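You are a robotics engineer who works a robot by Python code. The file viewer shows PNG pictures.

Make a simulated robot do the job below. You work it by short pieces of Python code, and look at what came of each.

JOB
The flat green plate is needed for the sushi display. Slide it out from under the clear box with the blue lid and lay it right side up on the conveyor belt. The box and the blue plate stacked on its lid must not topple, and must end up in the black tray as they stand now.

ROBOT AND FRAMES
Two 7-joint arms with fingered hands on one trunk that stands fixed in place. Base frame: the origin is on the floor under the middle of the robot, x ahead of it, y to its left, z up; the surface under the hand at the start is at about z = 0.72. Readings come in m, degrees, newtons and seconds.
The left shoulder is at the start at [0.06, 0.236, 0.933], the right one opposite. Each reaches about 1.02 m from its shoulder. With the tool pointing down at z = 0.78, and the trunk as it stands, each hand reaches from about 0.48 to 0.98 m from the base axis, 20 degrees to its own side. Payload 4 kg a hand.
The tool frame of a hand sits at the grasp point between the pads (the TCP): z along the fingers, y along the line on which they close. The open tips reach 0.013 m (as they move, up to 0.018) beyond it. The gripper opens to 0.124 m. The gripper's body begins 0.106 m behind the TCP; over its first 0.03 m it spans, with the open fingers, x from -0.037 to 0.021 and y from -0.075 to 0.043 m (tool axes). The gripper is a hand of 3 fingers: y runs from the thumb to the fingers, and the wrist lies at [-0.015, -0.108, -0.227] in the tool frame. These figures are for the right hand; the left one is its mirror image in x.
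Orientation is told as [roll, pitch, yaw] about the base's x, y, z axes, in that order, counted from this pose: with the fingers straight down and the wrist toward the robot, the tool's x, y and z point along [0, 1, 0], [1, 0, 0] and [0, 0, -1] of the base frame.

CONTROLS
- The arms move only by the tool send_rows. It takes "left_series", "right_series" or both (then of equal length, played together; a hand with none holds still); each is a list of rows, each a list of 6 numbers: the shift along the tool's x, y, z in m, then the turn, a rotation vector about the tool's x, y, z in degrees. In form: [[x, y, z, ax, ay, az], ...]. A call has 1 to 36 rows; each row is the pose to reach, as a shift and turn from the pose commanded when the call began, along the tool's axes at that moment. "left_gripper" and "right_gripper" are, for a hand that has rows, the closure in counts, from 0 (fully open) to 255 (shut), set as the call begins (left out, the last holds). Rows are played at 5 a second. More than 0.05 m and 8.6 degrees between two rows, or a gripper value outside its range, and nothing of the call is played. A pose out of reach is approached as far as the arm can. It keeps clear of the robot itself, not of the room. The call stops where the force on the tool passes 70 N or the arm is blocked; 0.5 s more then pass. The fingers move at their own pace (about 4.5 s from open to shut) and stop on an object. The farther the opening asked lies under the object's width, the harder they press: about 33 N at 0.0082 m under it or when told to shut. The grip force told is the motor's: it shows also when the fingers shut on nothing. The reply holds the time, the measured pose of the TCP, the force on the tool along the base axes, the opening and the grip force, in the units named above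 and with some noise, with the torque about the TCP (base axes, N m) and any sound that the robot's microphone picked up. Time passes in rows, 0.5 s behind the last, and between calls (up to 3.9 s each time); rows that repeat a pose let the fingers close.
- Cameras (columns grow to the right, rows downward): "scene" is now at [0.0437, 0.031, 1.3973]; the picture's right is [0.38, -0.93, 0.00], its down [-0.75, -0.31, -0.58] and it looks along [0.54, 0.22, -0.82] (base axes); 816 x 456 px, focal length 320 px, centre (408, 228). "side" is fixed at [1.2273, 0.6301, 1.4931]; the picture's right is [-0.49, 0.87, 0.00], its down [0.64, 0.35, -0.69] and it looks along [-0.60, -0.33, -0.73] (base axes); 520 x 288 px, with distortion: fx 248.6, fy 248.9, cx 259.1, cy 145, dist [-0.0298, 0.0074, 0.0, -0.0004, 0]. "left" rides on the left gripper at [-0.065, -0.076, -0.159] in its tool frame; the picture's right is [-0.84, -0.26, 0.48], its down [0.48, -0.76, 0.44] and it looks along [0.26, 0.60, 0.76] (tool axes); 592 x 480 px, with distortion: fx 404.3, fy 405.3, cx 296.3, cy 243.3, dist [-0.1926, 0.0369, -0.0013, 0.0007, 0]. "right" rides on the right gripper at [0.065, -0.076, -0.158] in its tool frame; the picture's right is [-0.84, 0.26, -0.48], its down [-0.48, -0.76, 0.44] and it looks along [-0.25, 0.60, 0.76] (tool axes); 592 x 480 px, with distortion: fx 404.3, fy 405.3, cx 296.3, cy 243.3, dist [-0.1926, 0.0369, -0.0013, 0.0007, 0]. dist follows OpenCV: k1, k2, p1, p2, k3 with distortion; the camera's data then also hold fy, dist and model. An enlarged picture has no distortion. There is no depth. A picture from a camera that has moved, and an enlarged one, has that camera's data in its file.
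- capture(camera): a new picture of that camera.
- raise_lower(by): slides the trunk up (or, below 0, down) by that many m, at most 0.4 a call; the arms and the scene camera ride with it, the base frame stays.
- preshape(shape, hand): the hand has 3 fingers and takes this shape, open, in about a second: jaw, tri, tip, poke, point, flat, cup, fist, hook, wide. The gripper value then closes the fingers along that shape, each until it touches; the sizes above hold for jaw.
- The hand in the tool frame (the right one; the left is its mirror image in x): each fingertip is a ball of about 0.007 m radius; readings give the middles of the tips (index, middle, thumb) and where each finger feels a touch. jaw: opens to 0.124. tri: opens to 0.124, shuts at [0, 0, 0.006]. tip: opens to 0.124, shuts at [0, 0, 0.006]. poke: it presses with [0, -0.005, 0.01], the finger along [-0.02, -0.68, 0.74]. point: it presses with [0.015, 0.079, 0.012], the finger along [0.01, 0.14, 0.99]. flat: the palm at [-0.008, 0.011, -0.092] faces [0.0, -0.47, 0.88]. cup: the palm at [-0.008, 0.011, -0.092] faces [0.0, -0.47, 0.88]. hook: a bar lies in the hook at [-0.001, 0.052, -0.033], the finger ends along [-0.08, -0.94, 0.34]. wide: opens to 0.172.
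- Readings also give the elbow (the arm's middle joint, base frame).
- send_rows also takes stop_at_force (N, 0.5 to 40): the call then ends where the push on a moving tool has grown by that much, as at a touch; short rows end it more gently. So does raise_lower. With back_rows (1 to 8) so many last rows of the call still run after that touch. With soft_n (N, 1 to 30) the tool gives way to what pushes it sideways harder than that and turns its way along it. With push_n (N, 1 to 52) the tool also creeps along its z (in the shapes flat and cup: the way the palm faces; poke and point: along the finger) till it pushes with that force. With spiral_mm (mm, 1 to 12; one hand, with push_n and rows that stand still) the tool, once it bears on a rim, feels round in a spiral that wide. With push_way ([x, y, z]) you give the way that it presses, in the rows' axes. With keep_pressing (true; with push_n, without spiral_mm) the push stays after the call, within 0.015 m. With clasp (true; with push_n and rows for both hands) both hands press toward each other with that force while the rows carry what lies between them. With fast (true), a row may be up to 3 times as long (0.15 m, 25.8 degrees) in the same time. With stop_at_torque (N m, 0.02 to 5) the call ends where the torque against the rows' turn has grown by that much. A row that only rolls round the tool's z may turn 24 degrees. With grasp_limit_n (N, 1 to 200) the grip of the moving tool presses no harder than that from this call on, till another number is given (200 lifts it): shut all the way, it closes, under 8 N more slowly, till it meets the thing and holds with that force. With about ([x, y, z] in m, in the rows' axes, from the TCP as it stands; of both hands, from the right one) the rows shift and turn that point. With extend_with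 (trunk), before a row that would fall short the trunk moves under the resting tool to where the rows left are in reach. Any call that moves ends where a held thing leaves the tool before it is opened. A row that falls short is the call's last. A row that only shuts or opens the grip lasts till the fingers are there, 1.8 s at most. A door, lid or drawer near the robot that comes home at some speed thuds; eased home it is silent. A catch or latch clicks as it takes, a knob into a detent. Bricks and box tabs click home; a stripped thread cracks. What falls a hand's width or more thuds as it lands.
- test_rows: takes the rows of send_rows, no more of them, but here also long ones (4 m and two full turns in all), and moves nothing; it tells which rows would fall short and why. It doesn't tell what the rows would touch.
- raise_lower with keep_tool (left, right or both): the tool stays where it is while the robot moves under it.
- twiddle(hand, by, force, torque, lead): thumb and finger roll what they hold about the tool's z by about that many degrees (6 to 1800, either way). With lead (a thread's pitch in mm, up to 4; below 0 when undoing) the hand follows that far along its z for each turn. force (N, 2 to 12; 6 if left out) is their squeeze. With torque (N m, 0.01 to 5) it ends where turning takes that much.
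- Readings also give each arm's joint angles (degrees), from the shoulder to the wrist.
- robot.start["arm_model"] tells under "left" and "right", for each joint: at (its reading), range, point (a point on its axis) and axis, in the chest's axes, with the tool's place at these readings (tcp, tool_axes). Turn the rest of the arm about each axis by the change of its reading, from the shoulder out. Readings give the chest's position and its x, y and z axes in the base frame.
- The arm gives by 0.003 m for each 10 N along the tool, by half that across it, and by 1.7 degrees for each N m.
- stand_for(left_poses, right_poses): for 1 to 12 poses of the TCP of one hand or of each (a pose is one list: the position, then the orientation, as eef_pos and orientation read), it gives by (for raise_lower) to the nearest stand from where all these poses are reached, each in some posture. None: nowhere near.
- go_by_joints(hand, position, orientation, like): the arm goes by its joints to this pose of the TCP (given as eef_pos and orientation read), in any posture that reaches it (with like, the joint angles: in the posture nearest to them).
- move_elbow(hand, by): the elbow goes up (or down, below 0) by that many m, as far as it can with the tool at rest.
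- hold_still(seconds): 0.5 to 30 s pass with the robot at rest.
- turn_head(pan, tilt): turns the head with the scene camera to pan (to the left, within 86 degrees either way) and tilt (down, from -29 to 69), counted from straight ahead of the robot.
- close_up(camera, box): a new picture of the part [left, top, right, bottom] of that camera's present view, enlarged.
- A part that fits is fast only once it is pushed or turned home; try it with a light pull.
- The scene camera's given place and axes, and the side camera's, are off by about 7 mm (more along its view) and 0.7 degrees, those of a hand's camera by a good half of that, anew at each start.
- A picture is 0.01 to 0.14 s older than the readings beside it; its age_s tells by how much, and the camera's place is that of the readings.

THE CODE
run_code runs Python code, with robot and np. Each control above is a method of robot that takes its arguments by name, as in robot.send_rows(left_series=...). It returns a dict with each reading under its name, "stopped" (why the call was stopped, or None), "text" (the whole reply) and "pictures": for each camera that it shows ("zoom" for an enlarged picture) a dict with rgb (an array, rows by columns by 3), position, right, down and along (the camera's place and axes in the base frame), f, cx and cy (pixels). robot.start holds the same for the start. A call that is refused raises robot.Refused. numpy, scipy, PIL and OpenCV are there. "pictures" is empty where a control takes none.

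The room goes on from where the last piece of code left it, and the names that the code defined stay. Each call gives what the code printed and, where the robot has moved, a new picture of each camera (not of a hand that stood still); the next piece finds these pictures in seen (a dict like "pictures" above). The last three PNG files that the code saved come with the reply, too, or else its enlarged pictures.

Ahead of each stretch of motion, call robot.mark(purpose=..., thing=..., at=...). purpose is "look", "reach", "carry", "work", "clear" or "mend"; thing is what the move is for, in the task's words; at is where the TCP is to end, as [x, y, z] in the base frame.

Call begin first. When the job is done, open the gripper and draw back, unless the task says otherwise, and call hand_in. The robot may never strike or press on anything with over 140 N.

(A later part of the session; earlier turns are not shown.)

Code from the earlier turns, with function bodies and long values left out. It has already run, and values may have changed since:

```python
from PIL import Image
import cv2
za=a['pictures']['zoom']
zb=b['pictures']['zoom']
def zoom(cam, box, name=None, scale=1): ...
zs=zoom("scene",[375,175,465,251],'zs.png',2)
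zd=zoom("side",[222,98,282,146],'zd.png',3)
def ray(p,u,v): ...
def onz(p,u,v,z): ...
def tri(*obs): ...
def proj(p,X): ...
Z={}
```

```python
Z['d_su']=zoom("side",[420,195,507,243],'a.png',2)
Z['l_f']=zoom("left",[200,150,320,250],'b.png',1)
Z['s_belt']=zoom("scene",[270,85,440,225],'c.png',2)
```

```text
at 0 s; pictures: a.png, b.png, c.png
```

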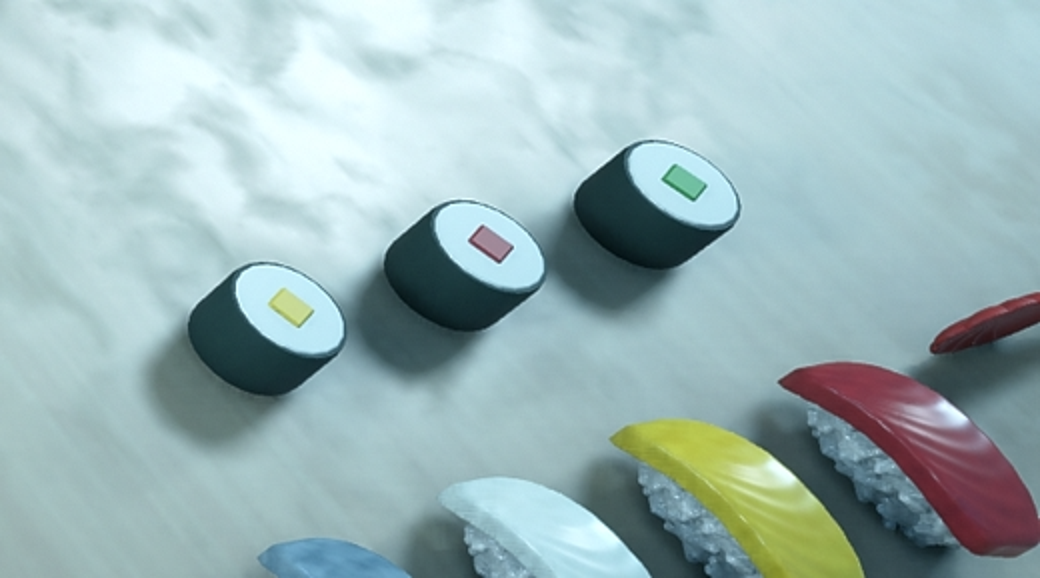

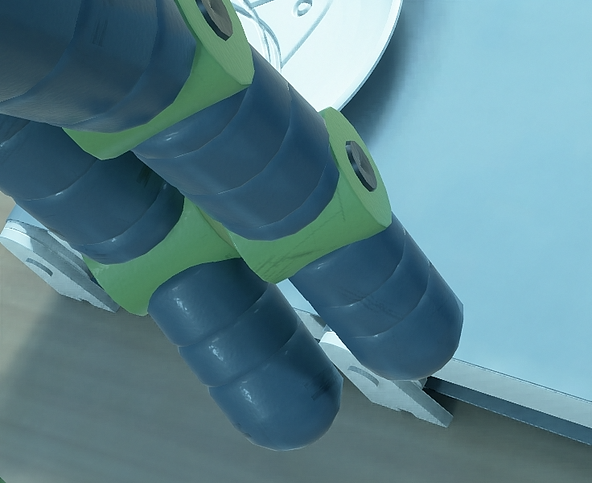

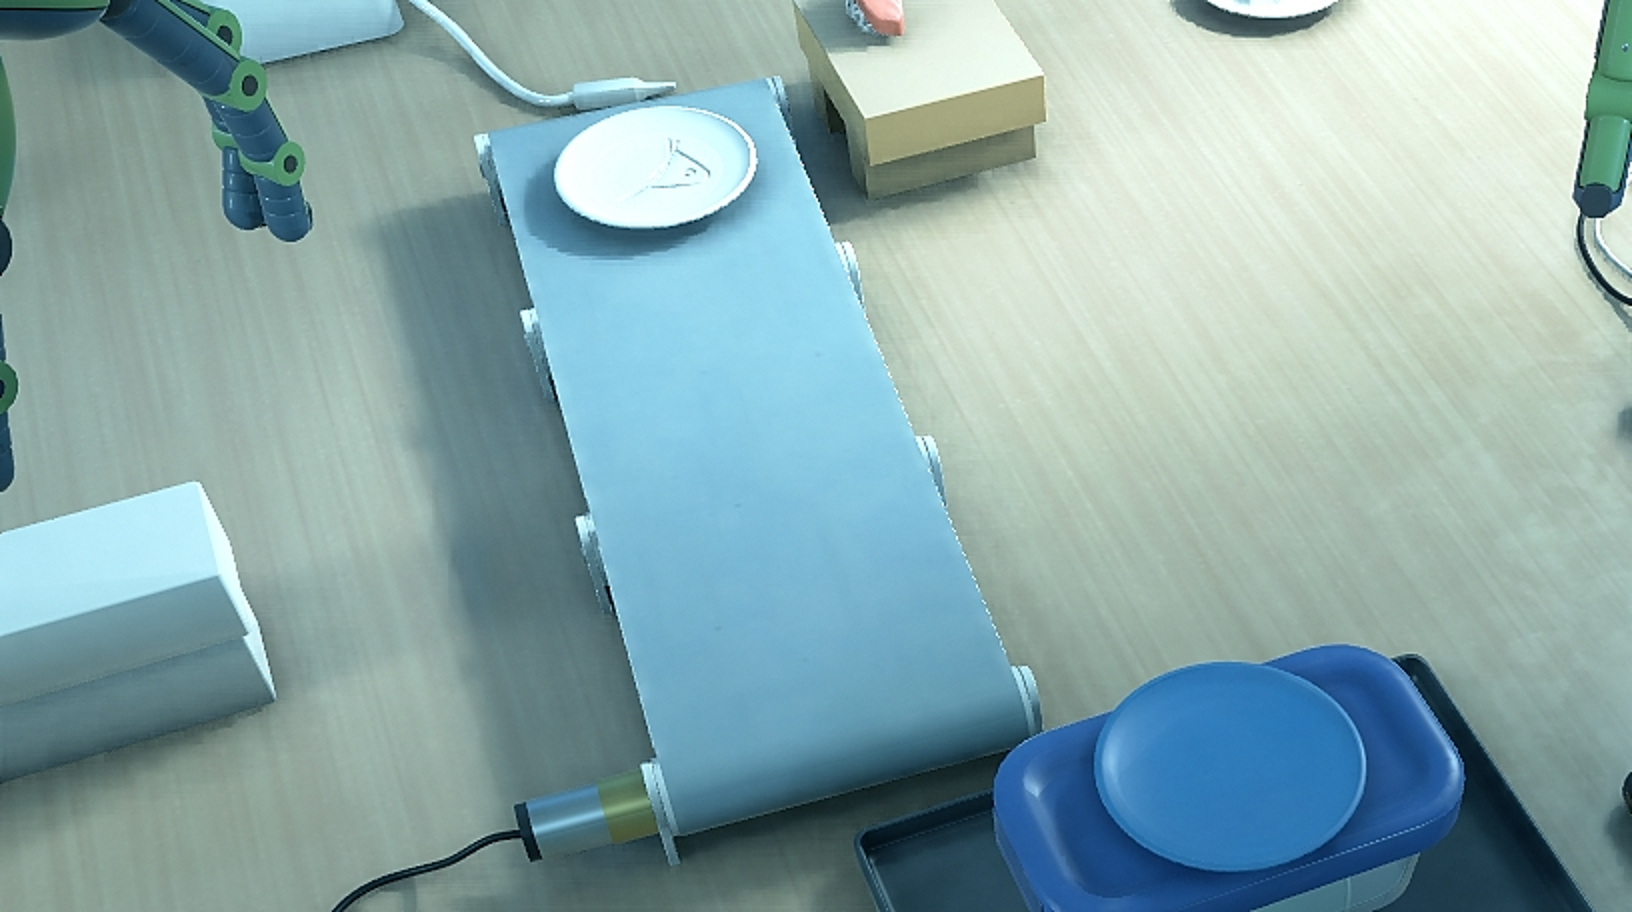

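```python
from scipy.spatial.transform import Rotation as Rot, Slerp
from scipy.optimize import least_squares
R0=np.array([[0,1,0],[1,0,0],[0,0,-1.]]).T
def Rof(rpy): return Rot.from_euler('xyz',rpy,degrees=True).as_matrix()@R0
def rpyof(R): return Rot.from_matrix(R@R0.T).as_euler('xyz',degrees=True)
S=robot.start
def tips(r,h): return np.array(r[h+'_eef_pos'])+np.array(r[h+'_fingertips'])@Rof(r[h+'_orientation']).T
Z['s_a']=za;Z['d_b']=zb;Z['s_s']=zs;Z['d_d']=zd
CAM={'s':0,'d':1,'r':2,'l':3}
def corr(p,c):
    q=dict(p);R=np.stack([p['right'],p['down'],p['along']],1)
    q['position']=p['position']+R@c[:3]
    R=R@Rot.from_rotvec(c[3:]).as_matrix()
    q['right'],q['down'],q['along']=R.T
    return q
LM={
'slotFL':[('s_ic',273,153.5),('d_ic',633/2,308/2),('r_ic',374/2,305/2)],
'slotFR':[('s_ic',366,127),('d_ic',445/2,349/2),('r_ic',616/2,245/2)],
'slotNL':[('s_ic',360,249.5),('d_ic',623/2,118/2),('r_ic',552/2,717/2)],
'slotNR':[('s_ic',455,219),('d_ic',445/2,155/2),('r_ic',794/2,629/2)],
'icON':[('s_ic',506.5,199.5),('d_ic',346/2,167/2),('r_ic',920/2,580/2)],
'remON':[('s_a',698,171),('d_b',60,174),('r_tr',1084/2,808/2)],
'screw':[('s_cb',600.5,46.5),('d_lh',253/2,485/2),('l_cb',290,290)],
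'disp1':[('s_cb',572,71),('d_lh',276/2,467/2),('l_cb',317,381)],
'disp2':[('s_cb',580,109),('d_lh',255/2,434/2),('l_cb',450,448)],
'screw2':[('s_cb',81.5,214.5),('d_lh',708/2,394/2)],
'cbON':[('s_cb',602,231),('d_lh',192/2,335/2)],
'yel':[('s_lh',143.5,199),('d_su',291/2,306/2),('l_su',354,108)],
'red':[('s_lh',4.5,231.5),('d_su',492/2,243/2),('l_su',276,245)],
'grn':[('d_su',685/2,181/2),('l_su',193,390)],
'trFR':[('s_s',1138/2,128/2),('d_b',144.5,240),('r_tr',650/2,484/2)],
'trFL':[('s_s',116/2,460/2),('d_d',1360/3,684/3),('l_tr',928/2,477/2)],
}
tl=tips(S,'left');tr=tips(S,'right')
KN=[('s_lh',563,141,tl[0]),('s_lh',524,131,tl[1]),('s_lh',286,371,tl[2]),
('s_rh',329,131,tr[1]),('s_rh',211,327,tr[2]),
('d_rh',400/2,476/2,tr[0]),('d_rh',675/2,210/2,tr[2]),
('r_ic',683/2,130/2,tr[0]),('r_ic',860/2,230/2,tr[1]),
('l_f',400,318,tl[0]),('l_f',280,389,tl[1])]
for k,u,v,X in KN: print(k,u,v,proj(Z[k],X))
names=list(LM)
def solve():
    X0=np.array([tri(*[(Z[k],u,v) for k,u,v in LM[n]])[0] for n in names])
    def res(x):
        C=x[:24].reshape(4,6);P=x[24:].reshape(-1,3);r=[]
        for n,X in zip(names,P):
            for k,u,v in LM[n]:
                r+=list((proj(corr(Z[k],C[CAM[k[0]]]),X)[0]-[u,v])/(2 if n[:2]=='tr' else 0.8))
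        for k,u,v,X in KN:
            d=np.linalg.norm(X-Z[k]['position'])
            r+=list((proj(corr(Z[k],C[CAM[k[0]]]),X)[0]-[u,v])/(0.001*Z[k]['f']/d))
        for i in range(4):
            s=1 if i<2 else .55
            r+=list(C[i,:3]/(np.array([.005,.005,.008])*s))+list(C[i,3:]/(np.radians(.5)*s))
        return np.array(r)
    o=least_squares(res,np.r_[np.zeros(24),X0.ravel()],x_scale=0.01)
    return o
o=solve();C=o.x[:24].reshape(4,6)
print(C[:,:3],np.degrees(C[:,3:]));print(np.round(o.fun,1))
for n,X in zip(names,o.x[24:].reshape(-1,3)): print(n,X)
```

```text
s_lh 563 141 [[566.1266 108.0352]]
s_lh 524 131 [[528.4059  96.8222]]
s_lh 286 371 [[288.0719 332.5151]]
s_rh 329 131 [[334.7455  96.1709]]
s_rh 211 327 [[215.2817 289.9027]]
d_rh 200.0 238.0 [[199.7744 217.1409]]
d_rh 337.5 105.0 [[336.247   89.5634]]
r_ic 341.5 65.0 [[341.0417  44.8139]]
r_ic 430.0 115.0 [[429.92    93.9337]]
l_f 400 318 [[410.0351 363.5551]]
l_f 280 389 [[293.7832 429.9222]]
[[-0.0011 -0.0088 -0.0007]
 [-0.0004 -0.0054  0.0003]
 [-0.0003 -0.0022 -0.0023]
 [ 0.0009  0.004   0.0036]] [[ 0.2261  0.139   0.1588]
 [ 0.2328 -0.0543  0.358 ]
 [ 0.3243  0.1003 -0.0973]
 [-0.028   0.1922 -0.554 ]]
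[ 0.6 -0.   0.4  0.  -0.3 -0.1 -0.3 -0.3  0.1  0.3  0.3  0.3 -0.4  0.1
  0.   0.1  0.4  0.  -0.   0.8 -0.  -0.6  0.  -0.7  0.2 -0.2 -0.1 -0.
 -0.3  0.1 -0.4 -0.3 -0.6  0.5  0.1  0.3  0.1  0.   0.3 -0.1  0.  -0.
 -0.5  0.   0.   0.4  0.2 -0.2 -0.1 -0.  -0.8 -0.1 -0.1  0.1  0.   0.
  0.1 -0.   0.3  0.   0.6 -0.1  0.5  0.1  0.2 -0.1 -0.2  0.1 -0.4 -0.2
 -0.3  0.2  0.2 -0.1  0.1 -0.   0.  -0.   0.3  0.3  0.1 -0.5 -0.3 -0.4
 -0.1 -0.1  0.1  0.2  0.2 -0.1  0.2  0.8  0.8  0.3  0.  -0.2 -0.1 -1.
 -0.1 -0.9  0.3 -1.3 -0.9  0.9 -0.2  0.4 -0.3  0.2 -0.5  0.9 -0.3  0.5
 -0.2 -1.8 -0.1  0.5  0.3  0.3 -0.1 -1.1  0.   0.5 -0.1  0.7 -0.1 -0.8
 -0.5  1.2  0.4 -0.4  0.3  1.5  0.8 -0.1  0.7 -2. ]
slotFL [0.9024 0.0861 0.7639]
slotFR [0.9419 0.0463 0.7639]
slotNL [0.8458 0.0299 0.7639]
slotNR [ 0.8852 -0.0098  0.7644]
icON [ 0.906  -0.0309  0.7678]
remON [0.6388 0.0355 0.7401]
screw [0.3429 0.4601 0.7597]
disp1 [0.3287 0.4642 0.7594]
disp2 [0.3145 0.4503 0.7602]
screw2 [0.2041 0.5992 0.759 ]
cbON [0.2708 0.4092 0.7634]
yel [0.6084 0.9767 0.7442]
red [0.559  1.0266 0.7439]
grn [0.5097 1.0761 0.7442]
trFR [0.6706 0.166  0.7357]
trFL [0.4914 0.3452 0.7352]
at 0 s; pictures: none, as the robot has not moved
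```

```python
CI={'scene':0,'side':1,'right':2,'left':3}
def cz(k): return corr(Z[k],C[CAM[k[0]]])
def zoomc(cam,box,name=None,scale=1): return corr(zoom(cam,box,name,scale),C[CI[cam]])
ps,pd=cz('s_s'),cz('d_d')
def fitcircle(obs,x0):
    def res(x):
        return [np.linalg.norm(onz(p,u,v,x[2])[:2]-x[:2])-x[3] for p,u,v in obs]
    o=least_squares(res,x0,x_scale=.01);return o.x,np.abs(o.fun).max()
blue=[(ps,u/2,v/2) for u,v in [(548,330),(795,139),(1050,330),(800,526),(620,468),(975,192),(623,190),(977,468)]]+[(pd,u/3,v/3) for u,v in [(546,328),(765,191),(972,322),(760,468),(610,424),(910,421)]]
print('blue',fitcircle(blue,[.52,.2,.8,.05]))
green=[(ps,u/2,v/2) for u,v in [(810,746),(690,716),(620,673),(930,712),(1000,640),(1021,570)]]+[(pd,u/3,v/3) for u,v in [(770,706),(650,683),(572,595),(900,671),(955,617),(967,565)]]
print('green',fitcircle(green,[.52,.2,.73,.05]))
pa,pb=cz('s_a'),cz('d_b')
for n,(u,v) in dict(NR=(641,266),FR=(521,86),FL=(165,200),NL=(253,411)).items(): print(n,onz(pa,u,v,.7355))
U=np.array([1,-1,0])/2**.5;V=np.array([1,1,0])/2**.5;W=np.array([0,0,1.])
def ortho(p,z,c,half=(.14,.10),res=.00025):
    us=np.arange(-half[0],half[0],res);vs=np.arange(half[1],-half[1],-res)
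    g=np.stack(np.meshgrid(us,vs),-1)
    X=np.array([c[0],c[1],z])+g[...,:1]*U+g[...,1:]*V
    uv=proj(p,X.reshape(-1,3)).reshape(len(vs),len(us),2).astype(np.float32)-.5
    im=cv2.remap(p['rgb'],uv[...,0],uv[...,1],cv2.INTER_CUBIC)
    return im
Z['s_g']=zoom("scene",[385,205,455,245])
im=Z['s_g']['rgb']; Image.fromarray(im[120:380,220:660]).resize((1760,1040),Image.BICUBIC).save('a.png')
im=zd['rgb']; Image.fromarray(im[140:270,140:380]).resize((1680,910),Image.BICUBIC).save('b.png')
```

```text
blue (array([0.5226, 0.1977, 0.8128, 0.0505]), np.float64(0.0010714935664935463))
green (array([0.5235, 0.1974, 0.7351, 0.0497]), np.float64(0.001395933954590374))
NR [0.5551 0.05   0.7355]
FR [0.6713 0.1653 0.7355]
FL [0.4912 0.3458 0.7355]
NL [0.3725 0.2295 0.7355]
at 0 s; pictures: a.png, b.png
```

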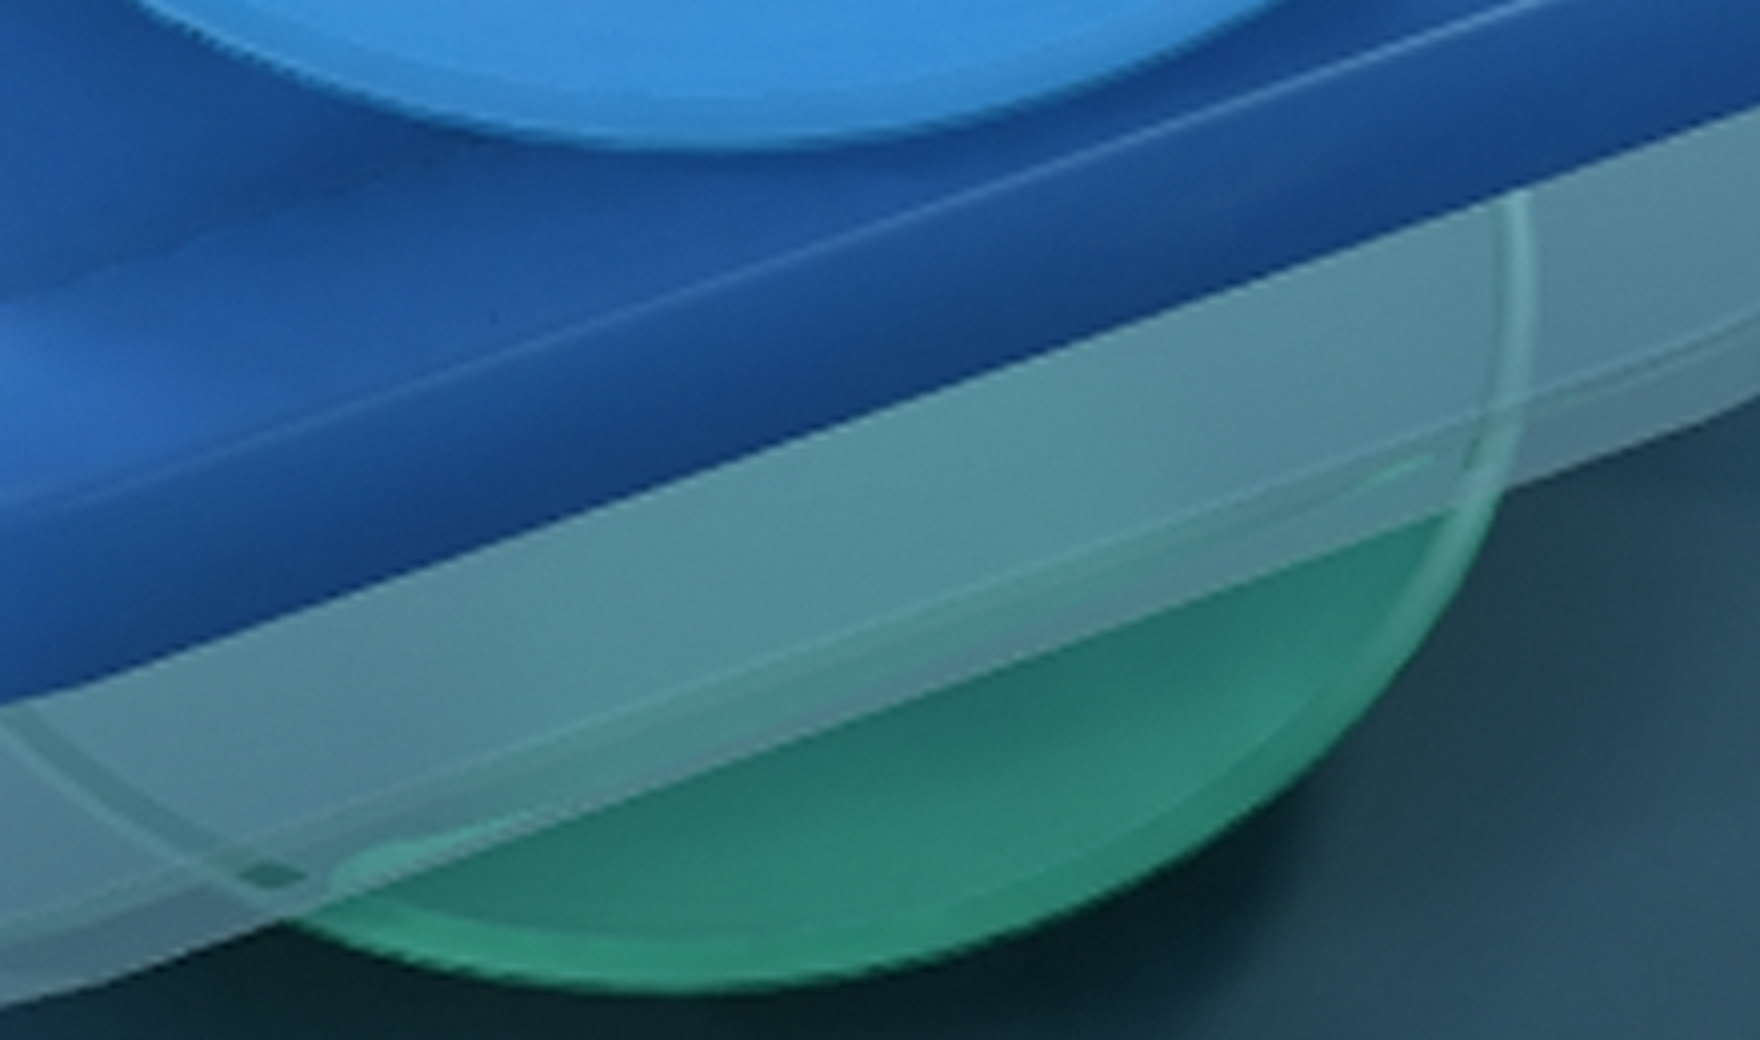

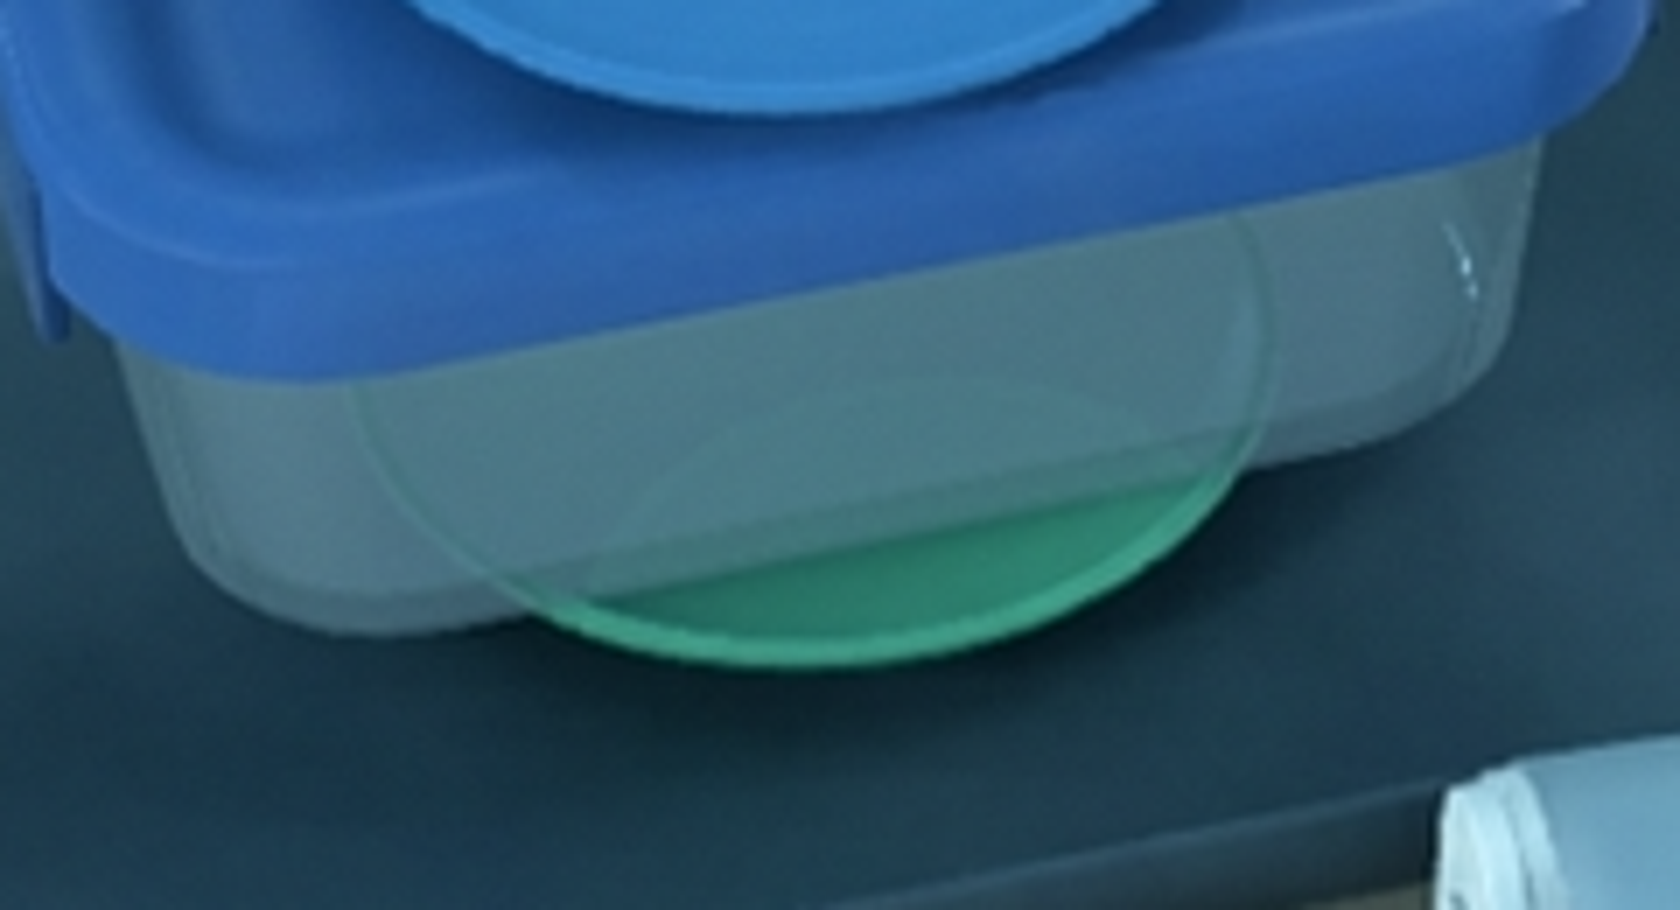

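```python
O=np.array([.523,.1975,0])
def T(X): X=np.array(X)-O; return np.array([X@U,X@V,X@W])
def B(u,v,z): return O+u*U+v*V+z*W
def grid(im,half,res):
    im=im.copy()
    for a in np.arange(-.3,.3,.02):
        x=int(round((a+half[0])/res));y=int(round((half[1]-a)/res))
        cv2.line(im,(x,0),(x,im.shape[0]),(255,255,0),1);cv2.line(im,(0,y),(im.shape[1],y),(255,255,0),1)
        cv2.putText(im,'%d'%round(a*1000),(x+2,12),0,.4,(255,0,0));cv2.putText(im,'%d'%round(a*1000),(2,y-2),0,.4,(255,0,0))
    return im
h=(.14,.10);rs=.00035
rows=[np.hstack([grid(ortho(p,z,O,h,rs),h,rs) for p in (ps,pd)]) for z in (.737,.785,.800)]
for n,r in zip('abc',rows): Image.fromarray(r).save(n+'.png')
# rounded rectangle fit
def sd(q,a,b,r):
    d=np.abs(q)-[a-r,b-r];return np.linalg.norm(np.maximum(d,0))+min(max(d),0)-r
def fitrr(obs,x0):
    def res(x):
        c,s=np.cos(x[6]),np.sin(x[6]);M=np.array([[c,s],[-s,c]])
        return [sd(M@(T(onz(p,u,v,x[2]))[:2]-x[:2]),*x[3:6]) for p,u,v in obs]
    o=least_squares(res,x0,x_scale=.01);return o.x,np.abs(o.fun).max()
skirt=[(ps,u/2,v/2) for u,v in [(468,634),(510,660),(590,676),(660,660),(900,575),(1140,493),(1195,463),(1217,430)]]+[(pd,u/3,v/3) for u,v in [(447,545),(480,573),(545,584),(620,573),(900,516),(1075,479),(1115,455)]]
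print('skirt bottom',fitrr(skirt,[0,0,.785,.085,.048,.02,0]))
bot=[(ps,u/2,v/2) for u,v in [(520,720),(550,742),(600,752),(660,738),(1040,607),(1090,588),(1120,560)]]+[(pd,u/3,v/3) for u,v in [(503,662),(535,683),(585,692),(640,686),(960,621),(1020,607),(1058,578)]]
print('box bottom',fitrr(bot,[0,0,.737,.075,.035,.02,0]))
```

```text
skirt bottom (array([-0.0003, -0.0001,  0.7888,  0.0848,  0.0492,  0.0281,  0.0022]), np.float64(0.0005928571554567642))
box bottom (array([-0.0002,  0.0003,  0.74  ,  0.0725,  0.0371,  0.0237, -0.0055]), np.float64(0.00046873175749175683))
at 0 s; pictures: a.png, b.png, c.png
```

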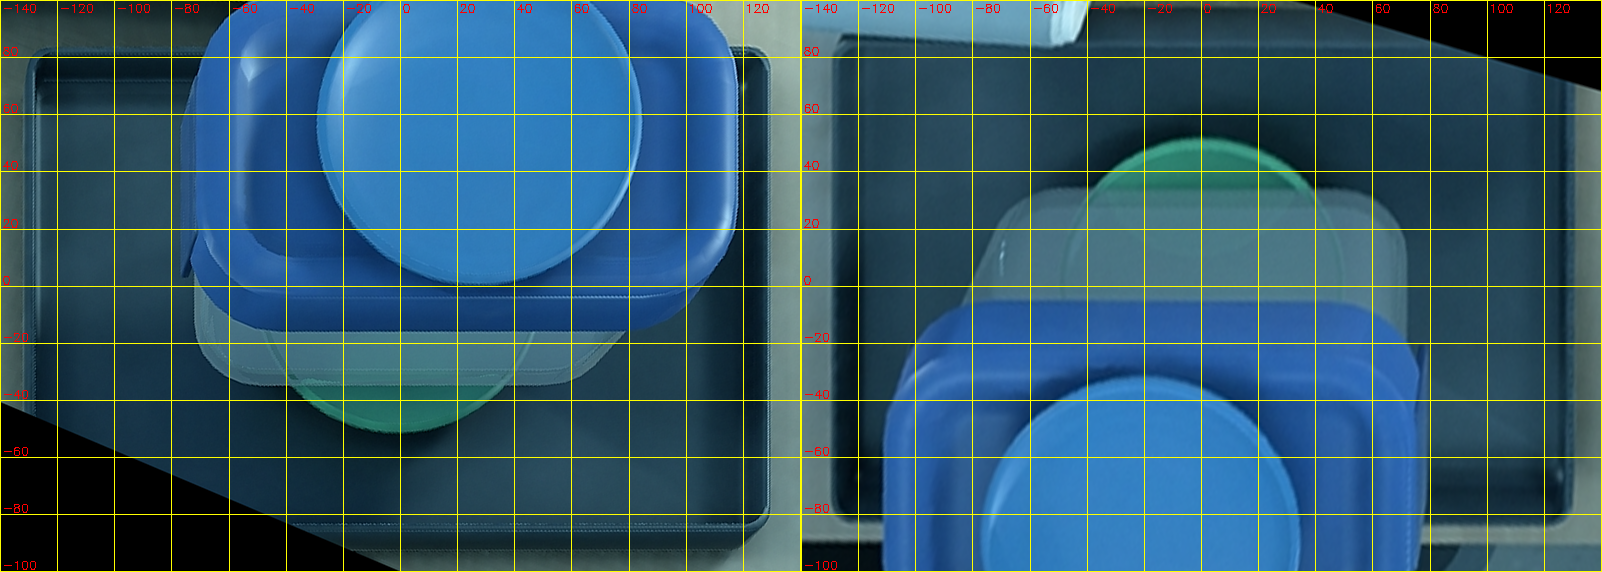

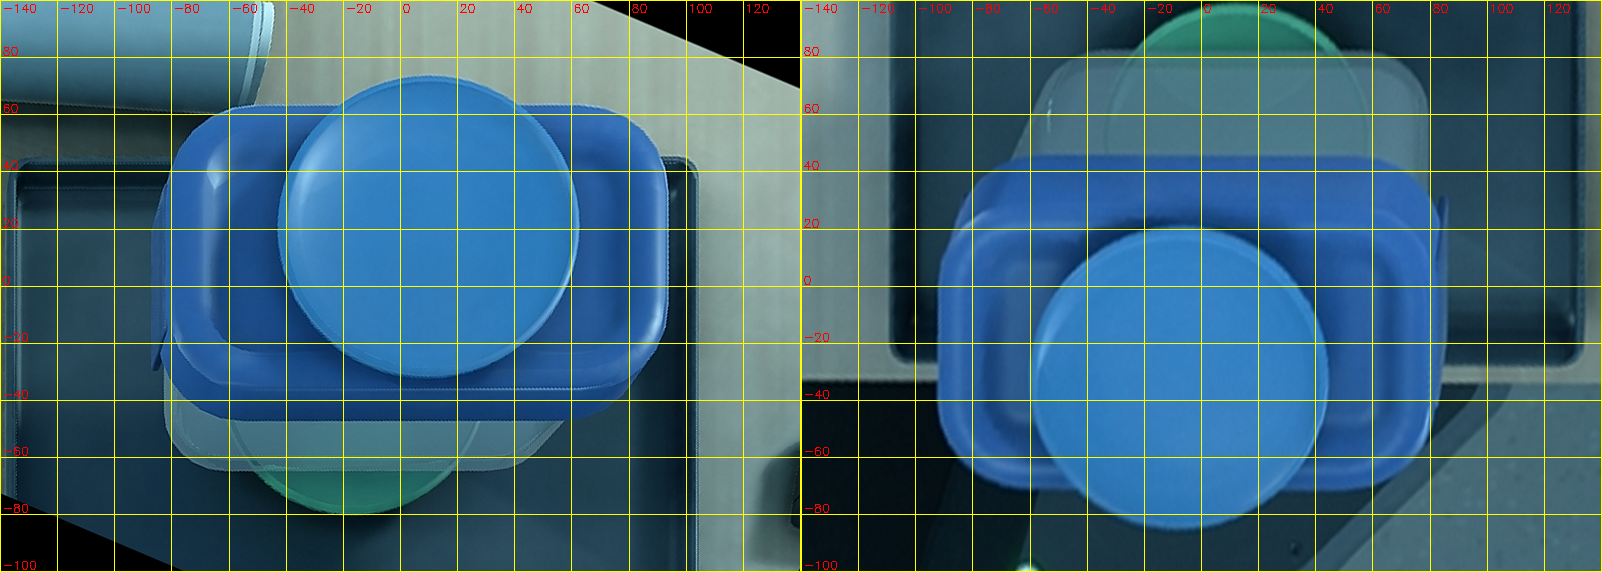

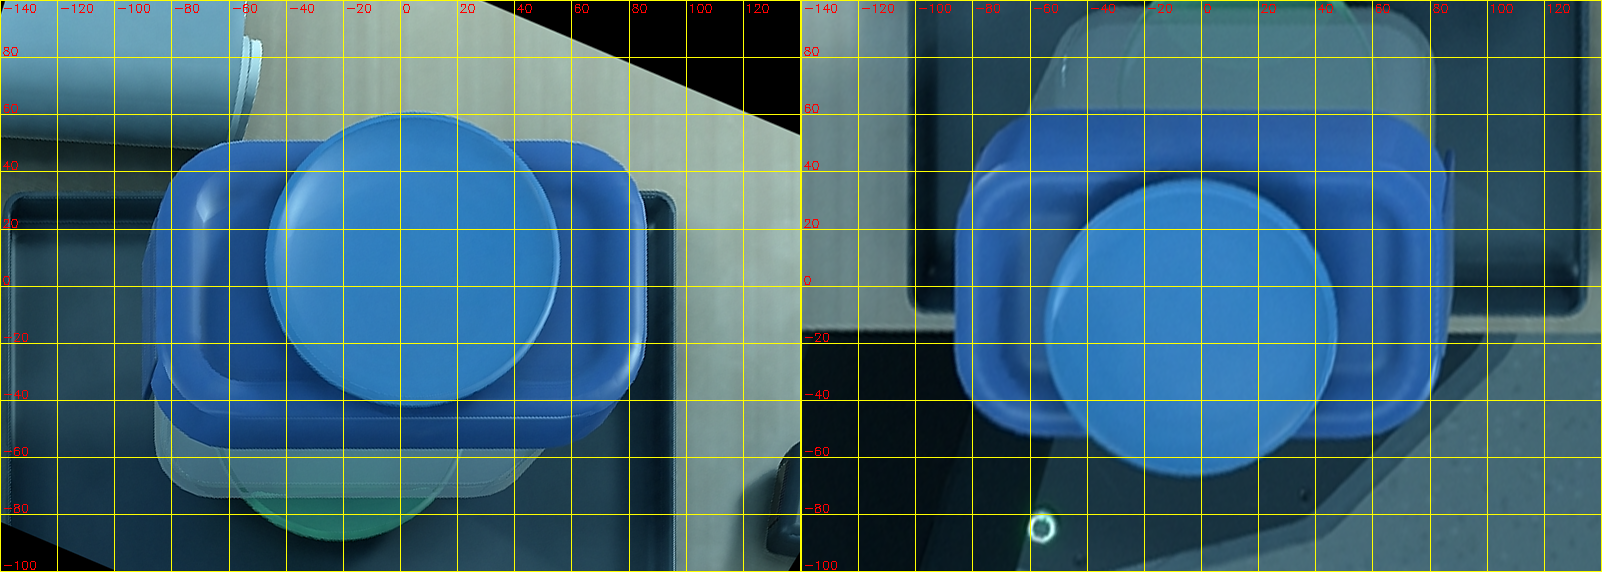

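```python
def onplane(p,u,v,X0,n):
    o,d=ray(p,u,v);return o+d*((X0-o)@n)/(d@n)
def tool_ortho(p,pos,R,x,yr=(-.16,.12),zr=(-.26,.03),res=.0003):
    ys=np.arange(*yr,res);zs_=np.arange(*zr,res)
    g=np.stack(np.meshgrid(ys,zs_),-1)
    X=pos+x*R[:,0]+g[...,:1]*R[:,1]+g[...,1:]*R[:,2]
    uv=proj(p,X.reshape(-1,3)).reshape(len(zs_),len(ys),2).astype(np.float32)-.5
    im=cv2.remap(p['rgb'],uv[...,0],uv[...,1],cv2.INTER_CUBIC)
    for a in np.arange(-.3,.3,.02):
        xx=int(round((a-yr[0])/res));yy=int(round((a-zr[0])/res))
        cv2.line(im,(xx,0),(xx,im.shape[0]),(255,255,0),1);cv2.line(im,(0,yy),(im.shape[1],yy),(255,255,0),1)
        cv2.putText(im,'%d'%round(a*1000),(xx+2,12),0,.4,(255,0,0));cv2.putText(im,'%d'%round(a*1000),(2,yy-2),0,.4,(255,0,0))
    return im
p1=zoomc('scene',[110,30,300,175],'a.png',2)
PL=np.array(S['left_eef_pos']);RL=Rof(S['left_orientation'])
PR=np.array(S['right_eef_pos']);RR=Rof(S['right_orientation'])
Image.fromarray(tool_ortho(p1,PL,RL,-0.01)).save('b.png')
p=cz('s_lh')
for n,u,v,x in [('thIP',292,297,-.009),('thMCP',280,167,-.013),('DIP',565,91,-.017),('PIP',528,19,-.02)]:
    print(n,RL.T@(onplane(p,u,v,PL+x*RL[:,0],RL[:,0])-PL))
p=cz('d_rh')
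for n,u,v,x in [('thIP',670,155,.009),('thMCP',630,62,.013),('DIP',403,417,.017),('PIP',398,306,.02),('MCP',414,75,.012)]:
    print(n,RR.T@(onplane(p,u/2,v/2,PR+x*RR[:,0],RR[:,0])-PR))
p2=zoomc('side',[255,125,375,260],'c.png',3)
pb_=cz('s_belt');pl_=cz('l_tr')
for a_,b_ in [((717,629),(444,427)),((738,506),(250,303)),((817,354),None)]:
    if b_: 
        X,e=tri((pb_,a_[0]/2,a_[1]/2),(pl_,b_[0]/2,b_[1]/2));print('belt spot',T(X),e)
```

```text
thIP [-0.009  -0.0597 -0.0237]
thMCP [-0.013  -0.044  -0.0624]
DIP [-0.017   0.0695 -0.0187]
PIP [-0.02    0.0628 -0.0511]
thIP [ 0.009  -0.0606 -0.0238]
thMCP [ 0.013  -0.0447 -0.0626]
DIP [ 0.017   0.0717 -0.0187]
PIP [ 0.02    0.0673 -0.0516]
MCP [ 0.012   0.0367 -0.0994]
belt spot [-0.1509  0.1896  0.7625] [0.00020128130896757192, 0.00020128130896750326]
belt spot [-0.1217  0.2587  0.7623] [0.00014219014995981924, 0.00014219014995966013]
at 0 s; pictures: a.png, b.png, c.png
```

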